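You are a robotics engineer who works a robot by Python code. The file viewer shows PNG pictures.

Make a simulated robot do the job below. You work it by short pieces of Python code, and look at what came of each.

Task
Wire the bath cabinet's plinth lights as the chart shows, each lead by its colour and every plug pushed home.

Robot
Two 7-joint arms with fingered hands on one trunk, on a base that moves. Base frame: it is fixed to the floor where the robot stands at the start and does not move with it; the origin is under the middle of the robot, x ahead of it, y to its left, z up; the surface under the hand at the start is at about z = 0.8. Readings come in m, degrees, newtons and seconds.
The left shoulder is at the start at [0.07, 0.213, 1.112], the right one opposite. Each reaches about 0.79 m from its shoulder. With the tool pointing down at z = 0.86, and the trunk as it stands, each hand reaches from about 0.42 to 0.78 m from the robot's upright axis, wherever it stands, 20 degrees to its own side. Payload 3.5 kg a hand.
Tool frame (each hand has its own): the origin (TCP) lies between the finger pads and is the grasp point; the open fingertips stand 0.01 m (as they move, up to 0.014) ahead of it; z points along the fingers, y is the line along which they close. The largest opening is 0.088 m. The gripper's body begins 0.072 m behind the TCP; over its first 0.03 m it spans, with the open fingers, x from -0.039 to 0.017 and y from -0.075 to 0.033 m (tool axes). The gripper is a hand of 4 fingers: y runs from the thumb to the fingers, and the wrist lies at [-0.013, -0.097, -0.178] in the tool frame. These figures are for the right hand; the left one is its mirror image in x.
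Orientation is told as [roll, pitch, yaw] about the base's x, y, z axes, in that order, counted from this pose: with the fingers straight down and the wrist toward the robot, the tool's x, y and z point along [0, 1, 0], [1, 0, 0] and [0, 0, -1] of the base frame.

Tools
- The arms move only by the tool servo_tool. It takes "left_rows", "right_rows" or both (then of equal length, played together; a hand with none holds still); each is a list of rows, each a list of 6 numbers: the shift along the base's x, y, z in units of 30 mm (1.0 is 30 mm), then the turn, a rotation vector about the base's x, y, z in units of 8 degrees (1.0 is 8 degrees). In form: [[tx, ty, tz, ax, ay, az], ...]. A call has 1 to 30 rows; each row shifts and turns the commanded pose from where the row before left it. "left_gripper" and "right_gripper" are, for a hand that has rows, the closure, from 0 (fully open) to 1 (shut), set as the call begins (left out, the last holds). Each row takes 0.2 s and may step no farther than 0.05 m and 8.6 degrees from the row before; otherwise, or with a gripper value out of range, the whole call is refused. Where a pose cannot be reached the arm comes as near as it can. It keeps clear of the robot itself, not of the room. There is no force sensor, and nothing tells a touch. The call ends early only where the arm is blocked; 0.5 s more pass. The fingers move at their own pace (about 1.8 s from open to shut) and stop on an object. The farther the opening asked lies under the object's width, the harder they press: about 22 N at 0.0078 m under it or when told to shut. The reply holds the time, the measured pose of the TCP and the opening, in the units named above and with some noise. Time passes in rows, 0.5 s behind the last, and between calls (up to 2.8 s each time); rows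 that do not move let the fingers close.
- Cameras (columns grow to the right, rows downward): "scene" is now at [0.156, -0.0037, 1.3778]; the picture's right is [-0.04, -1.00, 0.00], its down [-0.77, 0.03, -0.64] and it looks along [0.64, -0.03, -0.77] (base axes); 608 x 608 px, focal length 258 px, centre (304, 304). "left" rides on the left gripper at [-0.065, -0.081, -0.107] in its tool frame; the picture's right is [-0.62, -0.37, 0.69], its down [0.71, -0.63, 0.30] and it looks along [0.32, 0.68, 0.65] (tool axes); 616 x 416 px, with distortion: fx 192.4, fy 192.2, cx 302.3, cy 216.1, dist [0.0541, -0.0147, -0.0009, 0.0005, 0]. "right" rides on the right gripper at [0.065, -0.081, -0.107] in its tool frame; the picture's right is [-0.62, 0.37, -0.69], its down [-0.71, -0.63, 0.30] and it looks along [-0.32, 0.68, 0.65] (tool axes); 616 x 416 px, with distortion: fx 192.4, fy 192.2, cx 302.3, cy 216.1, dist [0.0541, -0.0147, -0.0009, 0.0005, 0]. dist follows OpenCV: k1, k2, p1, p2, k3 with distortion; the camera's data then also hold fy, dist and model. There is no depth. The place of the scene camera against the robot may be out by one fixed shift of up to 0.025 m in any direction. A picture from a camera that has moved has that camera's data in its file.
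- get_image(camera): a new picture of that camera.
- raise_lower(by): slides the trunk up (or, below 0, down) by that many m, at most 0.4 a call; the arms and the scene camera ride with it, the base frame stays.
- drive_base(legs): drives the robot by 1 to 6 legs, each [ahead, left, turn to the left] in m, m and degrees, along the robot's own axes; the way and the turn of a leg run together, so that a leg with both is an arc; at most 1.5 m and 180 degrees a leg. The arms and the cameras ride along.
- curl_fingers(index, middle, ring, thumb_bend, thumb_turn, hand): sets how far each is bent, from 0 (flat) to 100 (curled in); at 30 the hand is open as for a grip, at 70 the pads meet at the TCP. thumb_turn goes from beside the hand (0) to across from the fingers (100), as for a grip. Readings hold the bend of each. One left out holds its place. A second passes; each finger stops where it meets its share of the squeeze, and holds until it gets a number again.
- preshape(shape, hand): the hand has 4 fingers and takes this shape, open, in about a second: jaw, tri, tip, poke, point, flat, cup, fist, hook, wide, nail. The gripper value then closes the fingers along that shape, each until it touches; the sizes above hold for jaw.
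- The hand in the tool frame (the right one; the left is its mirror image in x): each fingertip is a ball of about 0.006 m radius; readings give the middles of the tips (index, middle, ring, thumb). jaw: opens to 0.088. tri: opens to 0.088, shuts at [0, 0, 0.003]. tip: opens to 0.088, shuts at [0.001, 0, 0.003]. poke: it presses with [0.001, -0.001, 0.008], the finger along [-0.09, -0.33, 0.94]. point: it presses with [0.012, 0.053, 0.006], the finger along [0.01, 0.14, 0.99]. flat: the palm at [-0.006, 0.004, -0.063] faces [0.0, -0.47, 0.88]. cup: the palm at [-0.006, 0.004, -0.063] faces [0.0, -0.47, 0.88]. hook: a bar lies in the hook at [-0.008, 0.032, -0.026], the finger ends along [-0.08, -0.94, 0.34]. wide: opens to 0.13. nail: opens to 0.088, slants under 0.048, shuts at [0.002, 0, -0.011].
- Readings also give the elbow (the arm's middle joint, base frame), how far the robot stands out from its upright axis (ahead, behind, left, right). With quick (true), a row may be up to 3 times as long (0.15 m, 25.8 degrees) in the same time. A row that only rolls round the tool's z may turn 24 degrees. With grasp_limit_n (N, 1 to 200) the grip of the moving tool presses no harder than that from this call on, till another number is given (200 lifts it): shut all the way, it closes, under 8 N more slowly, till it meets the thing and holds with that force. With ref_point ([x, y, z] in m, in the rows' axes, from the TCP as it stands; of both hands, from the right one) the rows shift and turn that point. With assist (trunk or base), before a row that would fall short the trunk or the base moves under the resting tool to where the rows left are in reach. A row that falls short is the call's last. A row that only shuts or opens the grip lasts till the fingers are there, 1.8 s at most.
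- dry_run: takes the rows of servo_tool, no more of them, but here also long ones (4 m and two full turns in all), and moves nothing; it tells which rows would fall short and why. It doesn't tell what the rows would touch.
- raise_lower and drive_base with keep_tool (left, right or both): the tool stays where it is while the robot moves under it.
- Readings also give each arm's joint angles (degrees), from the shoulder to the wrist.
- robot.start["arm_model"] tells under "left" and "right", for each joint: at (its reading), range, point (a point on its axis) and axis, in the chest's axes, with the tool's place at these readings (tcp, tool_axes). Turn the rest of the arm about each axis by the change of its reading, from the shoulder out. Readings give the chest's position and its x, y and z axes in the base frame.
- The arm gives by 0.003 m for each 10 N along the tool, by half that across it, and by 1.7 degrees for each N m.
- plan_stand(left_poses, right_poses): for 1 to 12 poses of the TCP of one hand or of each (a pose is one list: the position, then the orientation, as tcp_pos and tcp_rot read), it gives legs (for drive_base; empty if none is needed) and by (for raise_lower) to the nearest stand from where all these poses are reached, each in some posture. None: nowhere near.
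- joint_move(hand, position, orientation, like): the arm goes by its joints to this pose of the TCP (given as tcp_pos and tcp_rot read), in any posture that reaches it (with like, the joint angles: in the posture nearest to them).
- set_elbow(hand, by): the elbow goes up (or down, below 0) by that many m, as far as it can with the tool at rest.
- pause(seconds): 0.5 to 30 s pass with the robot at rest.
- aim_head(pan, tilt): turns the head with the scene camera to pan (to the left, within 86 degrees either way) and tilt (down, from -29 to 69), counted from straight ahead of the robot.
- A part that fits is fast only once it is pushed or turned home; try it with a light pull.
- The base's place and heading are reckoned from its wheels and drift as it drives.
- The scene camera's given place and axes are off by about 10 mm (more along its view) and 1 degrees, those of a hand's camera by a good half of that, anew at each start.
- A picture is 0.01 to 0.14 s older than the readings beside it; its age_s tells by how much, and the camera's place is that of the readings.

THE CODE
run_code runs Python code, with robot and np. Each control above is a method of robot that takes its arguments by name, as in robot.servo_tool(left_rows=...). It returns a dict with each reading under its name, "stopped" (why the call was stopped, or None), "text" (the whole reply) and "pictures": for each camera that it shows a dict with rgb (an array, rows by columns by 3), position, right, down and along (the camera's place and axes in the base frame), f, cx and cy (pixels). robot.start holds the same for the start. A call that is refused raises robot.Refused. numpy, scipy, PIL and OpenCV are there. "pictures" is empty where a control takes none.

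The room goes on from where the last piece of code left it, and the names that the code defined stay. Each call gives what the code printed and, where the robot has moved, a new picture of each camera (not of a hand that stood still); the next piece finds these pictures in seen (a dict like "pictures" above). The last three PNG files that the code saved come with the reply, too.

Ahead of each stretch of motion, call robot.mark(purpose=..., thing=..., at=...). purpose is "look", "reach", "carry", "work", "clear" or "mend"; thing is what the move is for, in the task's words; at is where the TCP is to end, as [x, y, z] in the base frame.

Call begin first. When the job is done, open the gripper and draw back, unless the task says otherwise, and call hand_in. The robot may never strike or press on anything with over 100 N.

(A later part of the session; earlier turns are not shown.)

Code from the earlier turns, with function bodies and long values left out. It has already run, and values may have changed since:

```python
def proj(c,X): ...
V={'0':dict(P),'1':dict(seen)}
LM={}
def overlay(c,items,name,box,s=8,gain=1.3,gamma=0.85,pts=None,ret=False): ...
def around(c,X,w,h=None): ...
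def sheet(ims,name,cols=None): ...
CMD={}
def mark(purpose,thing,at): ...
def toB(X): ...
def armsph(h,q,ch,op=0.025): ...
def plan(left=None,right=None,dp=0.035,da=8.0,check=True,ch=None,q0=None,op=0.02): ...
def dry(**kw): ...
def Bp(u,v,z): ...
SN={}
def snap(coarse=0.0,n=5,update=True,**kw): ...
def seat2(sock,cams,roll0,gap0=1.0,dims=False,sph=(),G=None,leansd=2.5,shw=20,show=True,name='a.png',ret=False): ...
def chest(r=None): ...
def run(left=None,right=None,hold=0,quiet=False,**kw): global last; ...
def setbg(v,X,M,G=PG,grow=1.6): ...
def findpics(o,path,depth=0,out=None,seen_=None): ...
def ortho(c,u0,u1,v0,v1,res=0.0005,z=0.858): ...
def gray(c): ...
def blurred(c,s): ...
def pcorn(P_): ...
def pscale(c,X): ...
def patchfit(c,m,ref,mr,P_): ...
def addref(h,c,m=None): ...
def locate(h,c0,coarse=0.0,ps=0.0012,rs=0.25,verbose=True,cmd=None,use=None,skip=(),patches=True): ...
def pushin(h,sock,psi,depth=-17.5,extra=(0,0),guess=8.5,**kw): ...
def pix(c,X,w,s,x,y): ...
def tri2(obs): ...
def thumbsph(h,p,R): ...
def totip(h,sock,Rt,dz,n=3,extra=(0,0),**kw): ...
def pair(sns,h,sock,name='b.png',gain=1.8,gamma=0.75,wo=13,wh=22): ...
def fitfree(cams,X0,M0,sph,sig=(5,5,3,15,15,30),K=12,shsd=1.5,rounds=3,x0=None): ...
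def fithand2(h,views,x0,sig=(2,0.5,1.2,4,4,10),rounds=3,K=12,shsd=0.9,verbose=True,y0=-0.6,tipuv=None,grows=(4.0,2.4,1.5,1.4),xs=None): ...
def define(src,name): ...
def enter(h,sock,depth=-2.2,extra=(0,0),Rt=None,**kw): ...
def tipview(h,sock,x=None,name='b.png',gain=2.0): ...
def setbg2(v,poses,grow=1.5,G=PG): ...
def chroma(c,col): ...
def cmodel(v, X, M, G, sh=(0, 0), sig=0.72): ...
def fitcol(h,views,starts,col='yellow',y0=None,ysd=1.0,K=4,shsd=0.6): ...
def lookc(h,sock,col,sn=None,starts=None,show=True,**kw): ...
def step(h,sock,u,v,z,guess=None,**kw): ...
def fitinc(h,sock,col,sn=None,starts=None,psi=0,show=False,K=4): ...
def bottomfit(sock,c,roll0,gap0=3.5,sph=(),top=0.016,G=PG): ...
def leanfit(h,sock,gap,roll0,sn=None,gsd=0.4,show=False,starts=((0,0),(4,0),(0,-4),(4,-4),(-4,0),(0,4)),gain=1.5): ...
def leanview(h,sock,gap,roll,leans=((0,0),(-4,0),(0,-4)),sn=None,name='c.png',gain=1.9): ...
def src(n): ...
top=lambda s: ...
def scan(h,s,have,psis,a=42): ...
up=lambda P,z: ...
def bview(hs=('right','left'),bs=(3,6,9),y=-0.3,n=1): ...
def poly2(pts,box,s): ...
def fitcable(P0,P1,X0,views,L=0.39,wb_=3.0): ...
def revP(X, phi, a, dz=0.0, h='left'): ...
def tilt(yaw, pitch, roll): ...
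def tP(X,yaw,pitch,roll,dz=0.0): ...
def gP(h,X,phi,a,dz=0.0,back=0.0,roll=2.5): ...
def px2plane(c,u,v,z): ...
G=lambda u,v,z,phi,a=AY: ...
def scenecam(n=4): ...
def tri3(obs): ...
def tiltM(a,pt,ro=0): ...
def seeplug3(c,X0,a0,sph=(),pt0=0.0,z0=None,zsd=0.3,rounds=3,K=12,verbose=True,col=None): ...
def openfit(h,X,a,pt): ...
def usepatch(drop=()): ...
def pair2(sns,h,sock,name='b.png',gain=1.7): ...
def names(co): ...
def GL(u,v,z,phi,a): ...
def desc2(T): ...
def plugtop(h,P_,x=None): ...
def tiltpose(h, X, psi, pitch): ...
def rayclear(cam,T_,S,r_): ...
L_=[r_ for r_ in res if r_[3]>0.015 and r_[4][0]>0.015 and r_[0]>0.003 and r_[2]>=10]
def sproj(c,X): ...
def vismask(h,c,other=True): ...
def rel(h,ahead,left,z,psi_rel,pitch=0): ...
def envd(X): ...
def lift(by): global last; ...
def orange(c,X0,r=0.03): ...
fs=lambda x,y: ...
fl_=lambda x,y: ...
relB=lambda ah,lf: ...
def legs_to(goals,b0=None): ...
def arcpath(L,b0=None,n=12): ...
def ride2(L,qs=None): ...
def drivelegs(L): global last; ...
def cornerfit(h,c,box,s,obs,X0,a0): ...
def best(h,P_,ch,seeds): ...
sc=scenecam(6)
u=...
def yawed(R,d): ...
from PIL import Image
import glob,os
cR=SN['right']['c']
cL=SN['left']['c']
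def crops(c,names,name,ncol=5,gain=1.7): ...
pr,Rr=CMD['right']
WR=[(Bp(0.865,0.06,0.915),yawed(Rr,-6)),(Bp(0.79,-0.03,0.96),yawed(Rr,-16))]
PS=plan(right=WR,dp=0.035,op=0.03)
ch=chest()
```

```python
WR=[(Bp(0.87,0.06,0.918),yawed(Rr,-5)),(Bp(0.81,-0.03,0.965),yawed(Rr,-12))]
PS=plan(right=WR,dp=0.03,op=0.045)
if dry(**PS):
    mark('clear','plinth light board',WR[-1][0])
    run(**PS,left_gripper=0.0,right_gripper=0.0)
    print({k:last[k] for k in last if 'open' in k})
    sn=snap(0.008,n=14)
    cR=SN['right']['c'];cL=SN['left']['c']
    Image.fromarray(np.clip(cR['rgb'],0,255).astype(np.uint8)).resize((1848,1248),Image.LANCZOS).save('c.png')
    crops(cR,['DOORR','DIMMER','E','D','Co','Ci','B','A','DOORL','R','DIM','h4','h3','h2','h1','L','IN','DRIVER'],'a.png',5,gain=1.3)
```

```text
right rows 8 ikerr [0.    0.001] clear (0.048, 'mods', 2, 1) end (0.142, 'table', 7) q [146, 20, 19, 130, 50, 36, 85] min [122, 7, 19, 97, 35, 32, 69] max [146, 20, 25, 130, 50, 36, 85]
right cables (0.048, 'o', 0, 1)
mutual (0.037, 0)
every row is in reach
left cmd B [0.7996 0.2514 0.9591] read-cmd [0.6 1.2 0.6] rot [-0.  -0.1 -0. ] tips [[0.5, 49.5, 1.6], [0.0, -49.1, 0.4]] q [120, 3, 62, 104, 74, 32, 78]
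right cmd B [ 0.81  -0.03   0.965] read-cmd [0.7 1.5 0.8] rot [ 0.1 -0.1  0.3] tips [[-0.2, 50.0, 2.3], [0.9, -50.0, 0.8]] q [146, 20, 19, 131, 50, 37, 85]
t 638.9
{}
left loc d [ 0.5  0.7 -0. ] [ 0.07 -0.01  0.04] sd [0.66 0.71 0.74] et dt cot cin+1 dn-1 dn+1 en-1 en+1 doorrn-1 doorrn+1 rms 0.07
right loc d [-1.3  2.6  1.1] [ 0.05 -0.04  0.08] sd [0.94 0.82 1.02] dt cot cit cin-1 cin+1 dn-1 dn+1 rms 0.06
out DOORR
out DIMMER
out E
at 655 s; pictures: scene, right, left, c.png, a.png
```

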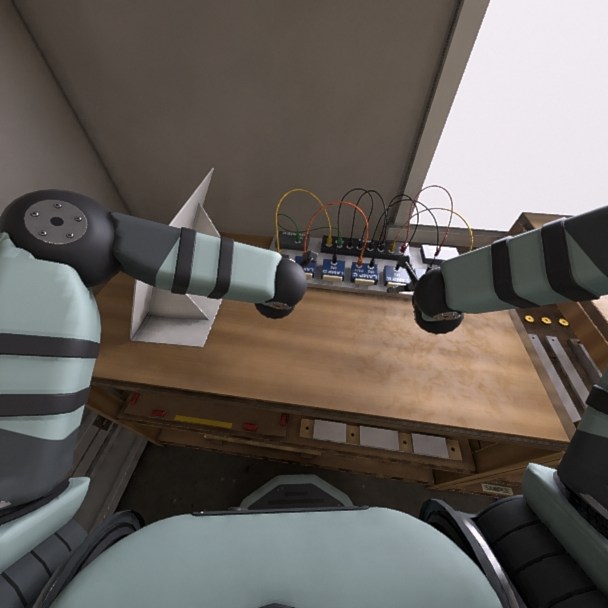

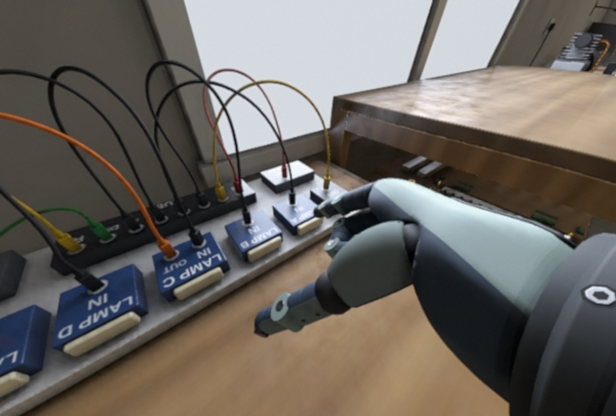

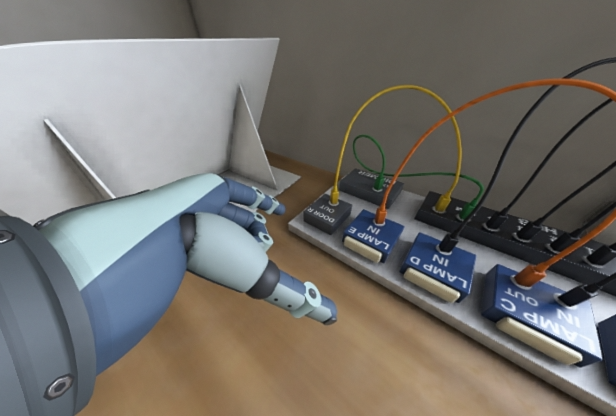

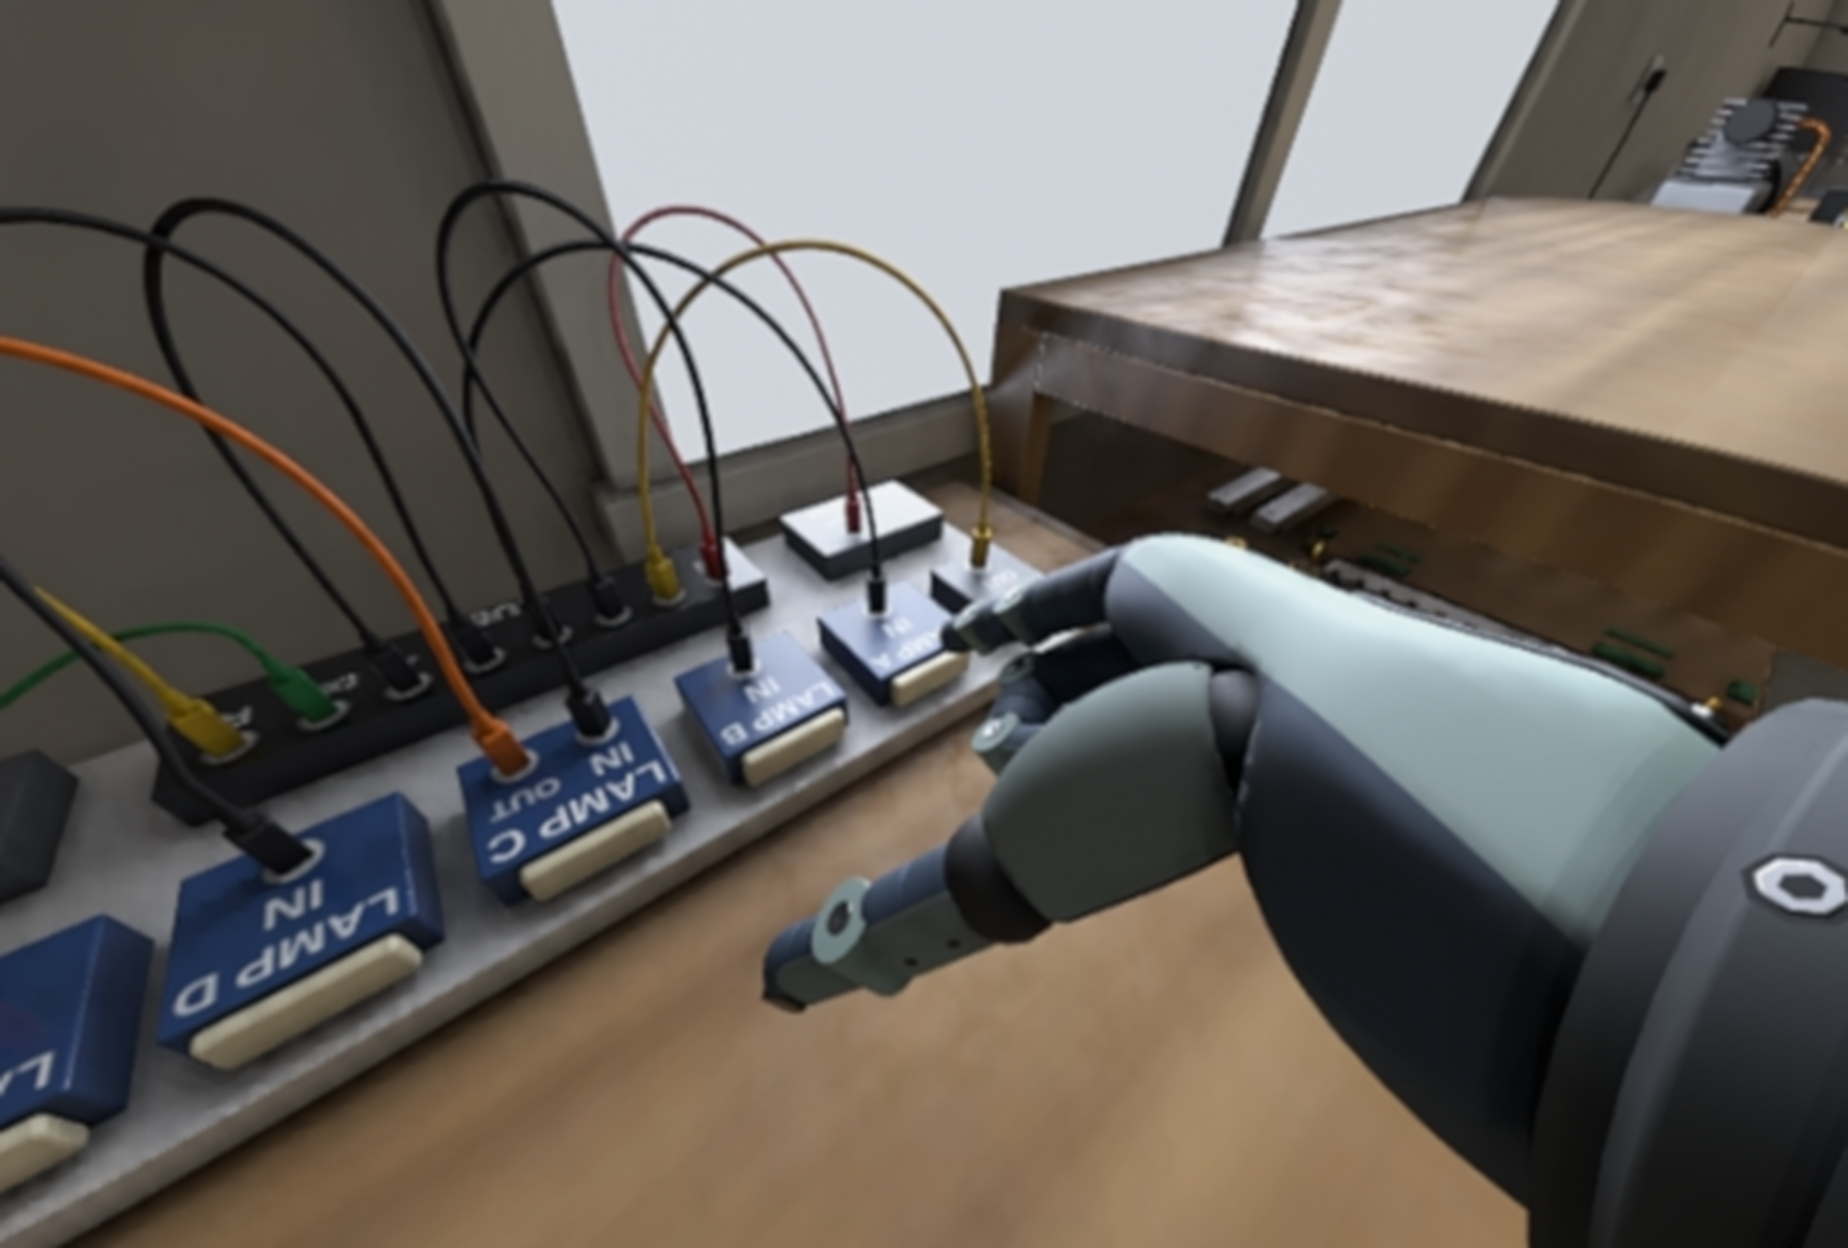

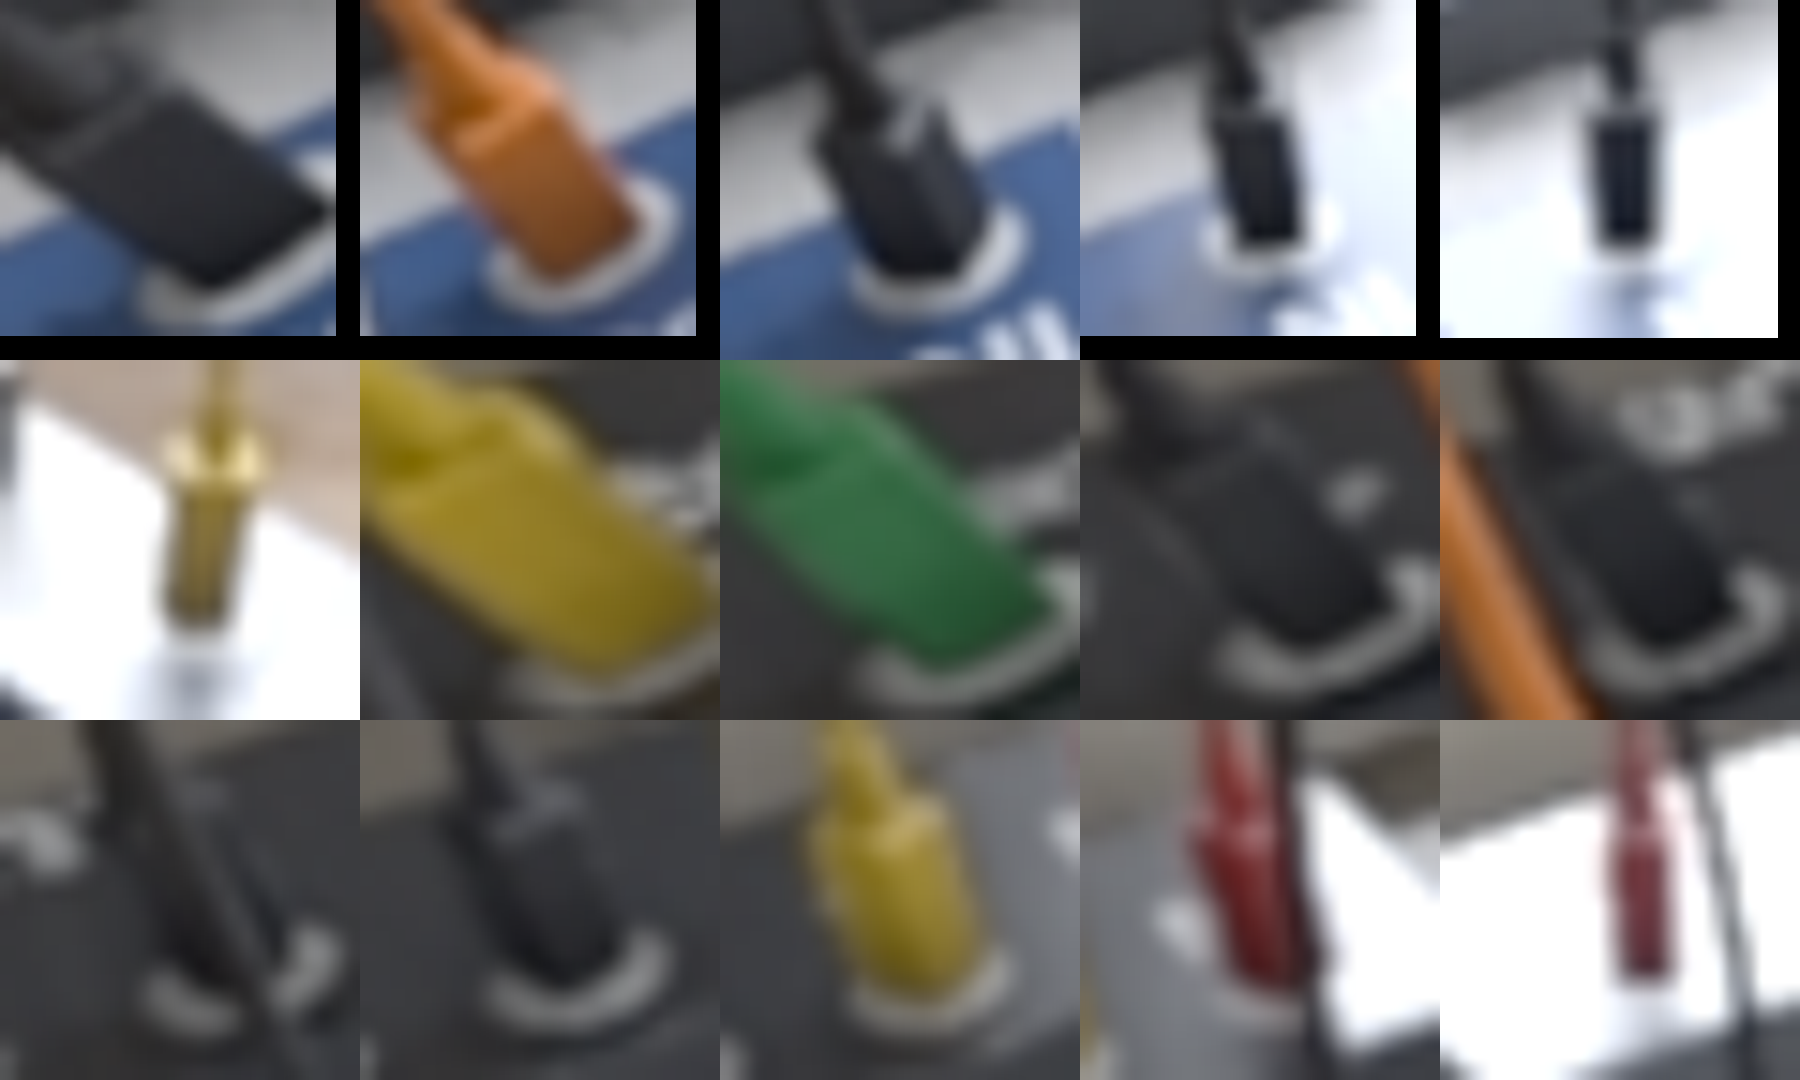

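```python
found=[]
def scan(name,o,depth=0):
    if isinstance(o,dict):
        if 'rgb' in o and 'position' in o: found.append((name,o));return
        if depth<3:
            for k,v in list(o.items()): scan(f'{name}[{k!r}]',v,depth+1)
    elif isinstance(o,(list,tuple)) and depth<3 and len(o)<400:
        for i,v in enumerate(o): scan(f'{name}[{i}]',v,depth+1)
for k,v in list(globals().items()):
    if k not in('found','__builtins__'): scan(k,v)
print(len(found))
seenid=set();cand=[]
for n,c in found:
    key=tuple(np.round(c['position'],3))
    if key in seenid: continue
    seenid.add(key);pB=toB(np.array(c['position']))
    if pB[1]>0.5: cand.append((n,c));print(n,pB.round(2),np.round(c['along'],2),np.shape(c['rgb']))
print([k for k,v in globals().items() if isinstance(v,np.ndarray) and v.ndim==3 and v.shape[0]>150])
```

```text
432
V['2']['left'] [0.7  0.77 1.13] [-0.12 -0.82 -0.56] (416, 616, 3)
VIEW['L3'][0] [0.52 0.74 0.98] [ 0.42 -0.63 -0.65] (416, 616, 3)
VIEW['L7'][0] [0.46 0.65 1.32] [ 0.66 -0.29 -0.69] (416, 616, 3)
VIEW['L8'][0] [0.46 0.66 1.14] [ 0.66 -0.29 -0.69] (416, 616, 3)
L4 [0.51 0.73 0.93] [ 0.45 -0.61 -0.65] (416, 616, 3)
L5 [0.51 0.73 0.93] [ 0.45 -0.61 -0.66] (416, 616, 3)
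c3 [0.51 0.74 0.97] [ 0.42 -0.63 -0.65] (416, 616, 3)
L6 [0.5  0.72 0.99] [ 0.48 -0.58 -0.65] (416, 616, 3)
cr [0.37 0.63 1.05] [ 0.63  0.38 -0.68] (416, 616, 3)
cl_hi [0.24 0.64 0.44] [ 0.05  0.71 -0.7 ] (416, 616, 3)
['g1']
at 655 s; pictures: none, as the robot has not moved
```

```python
import cv2
def rect(c,name):
    im=np.clip(np.asarray(c['rgb']),0,255).astype(np.uint8)
    return im
ims=[rect(c,n) for n,c in cand if n in("VIEW['L3'][0]",'L4','L5','L6')]
Image.fromarray(np.vstack([np.hstack(ims[:2]),np.hstack(ims[2:4])])).resize((1848,1248),Image.LANCZOS).save('a.png')
```

```text
at 655 s; pictures: a.png
```

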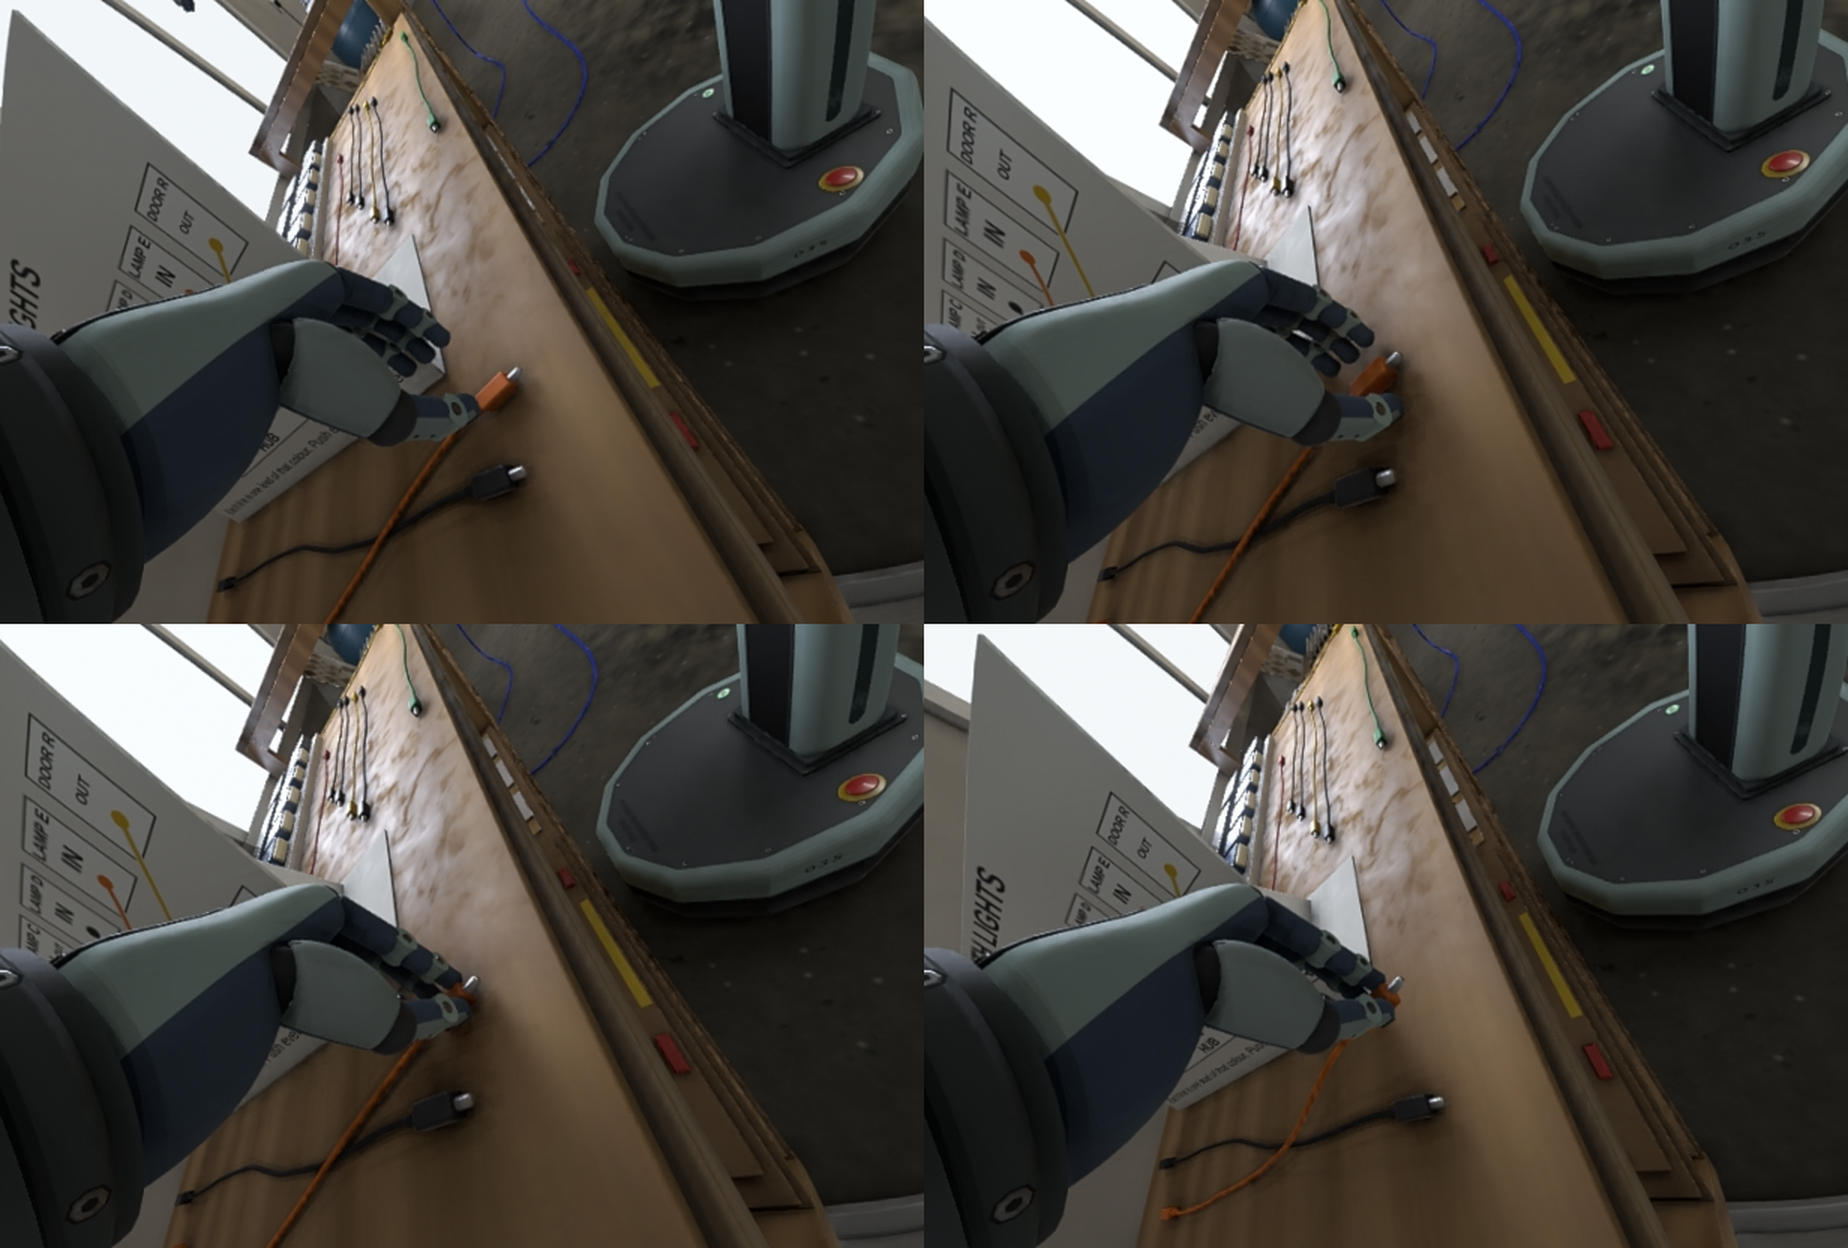

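```python
for k in V: print(k,{a:(toB(np.array(b['position'])).round(2).tolist()) for a,b in V[k].items()} if isinstance(V[k],dict) else type(V[k]))
c=V['2']['left']
Image.fromarray(rect(c,'')).resize((1848,1248),Image.LANCZOS).save('a.png')
sc=[(n,c) for n,c in found if np.shape(c['rgb'])[0]==608]
u=set();L_=[]
for n,c in sc:
    key=tuple(np.round(c['position'],2))
    if key in u: continue
    u.add(key);L_.append((n,c));print(n,toB(np.array(c['position'])).round(2),np.round(c['along'],2))
```

```text
0 {'scene': [0.16, 0.01, 1.38], 'right': [0.46, -0.09, 1.23], 'left': [0.41, 0.21, 1.26]}
1 {'scene': [0.39, 0.16, 1.38], 'right': [0.67, 0.01, 1.22], 'left': [0.68, 0.31, 1.26]}
Traceback (most recent call last):
  File "code510", line 1, in <module>
    for k in V: print(k,{a:(toB(np.array(b['position'])).round(2).tolist()) for a,b in V[k].items()} if isinstance(V[k],dict) else type(V[k]))
                                         ~^^^^^^^^^^^^
KeyError: 'position'
at 655 s; pictures: none, as the robot has not moved
```

```python
c=V['2']['left']
Image.fromarray(rect(c,'')).resize((1848,1248),Image.LANCZOS).save('a.png')
sc=[(n,c) for n,c in found if np.shape(c['rgb'])[0]==608]
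u=set();L_=[]
for n,c in sc:
    key=tuple(np.round(c['position'],2))
    if key in u: continue
    u.add(key);L_.append((n,c));print(n,toB(np.array(c['position'])).round(2),np.round(c['along'],2))
```

```text
seen['scene'] [0.39 0.16 1.36] [ 0.64  0.   -0.77]
P['scene'] [0.16 0.01 1.38] [ 0.64 -0.03 -0.77]
V['1']['scene'] [0.39 0.16 1.38] [ 0.62 -0.13 -0.77]
g [0.36 0.14 1.36] [ 0.63 -0.1  -0.77]
cs [0.31 0.05 1.39] [ 0.61 -0.21 -0.77]
VIEW['S7'][0] [0.39 0.16 1.53] [ 0.63 -0.14 -0.77]
VIEW['S11'][0] [0.39 0.16 1.36] [ 0.62 -0.13 -0.77]
s7 [0.36 0.15 1.55] [ 0.63 -0.14 -0.76]
sc [0.36 0.15 1.39] [ 0.64  0.02 -0.77]
AP[0][1] [ 0.39 -0.09  1.36] [ 0.56 -0.3  -0.77]
AP[15][1] [0.39 0.   1.36] [ 0.63  0.08 -0.77]
at 655 s; pictures: a.png
```

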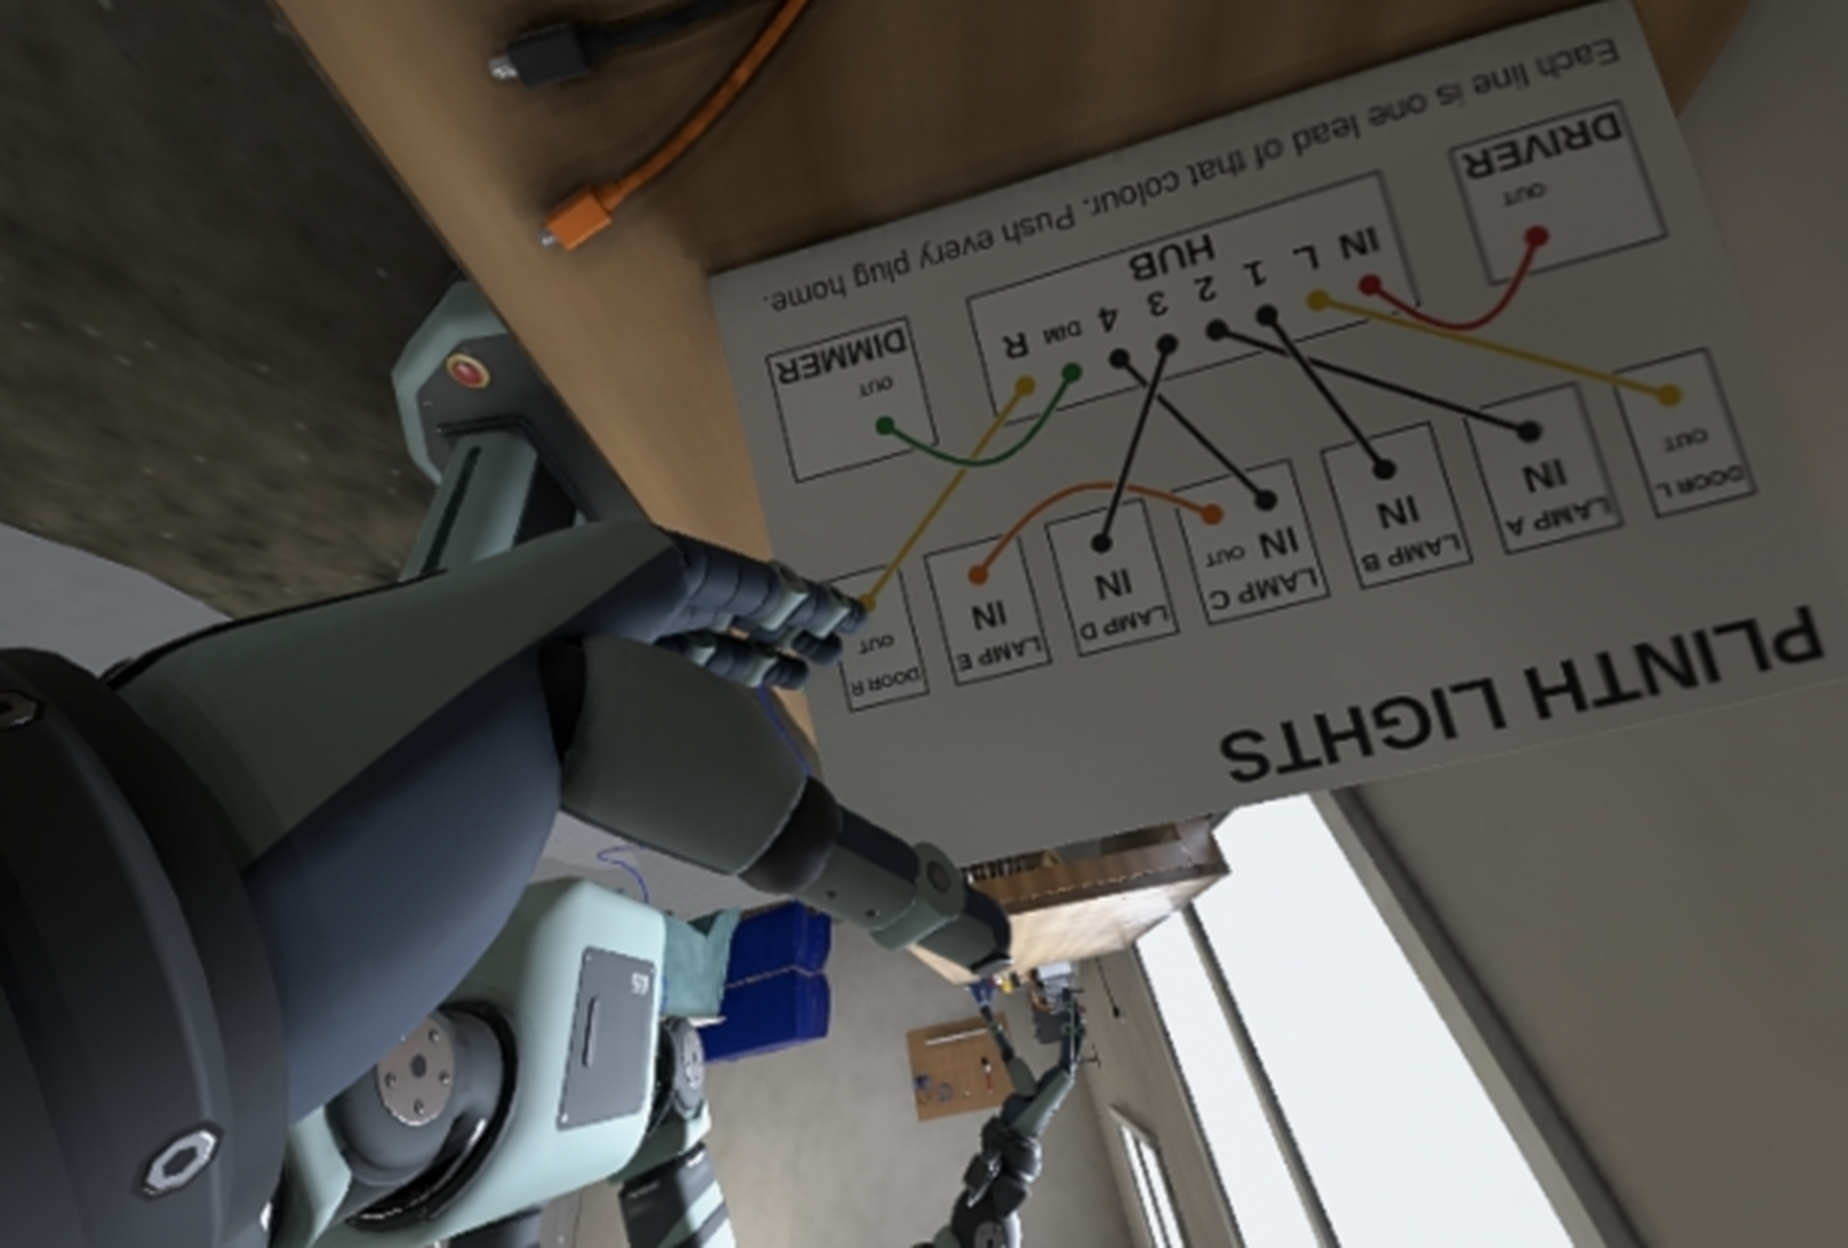

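Request:
hand_in()

```text
Handed in.
```

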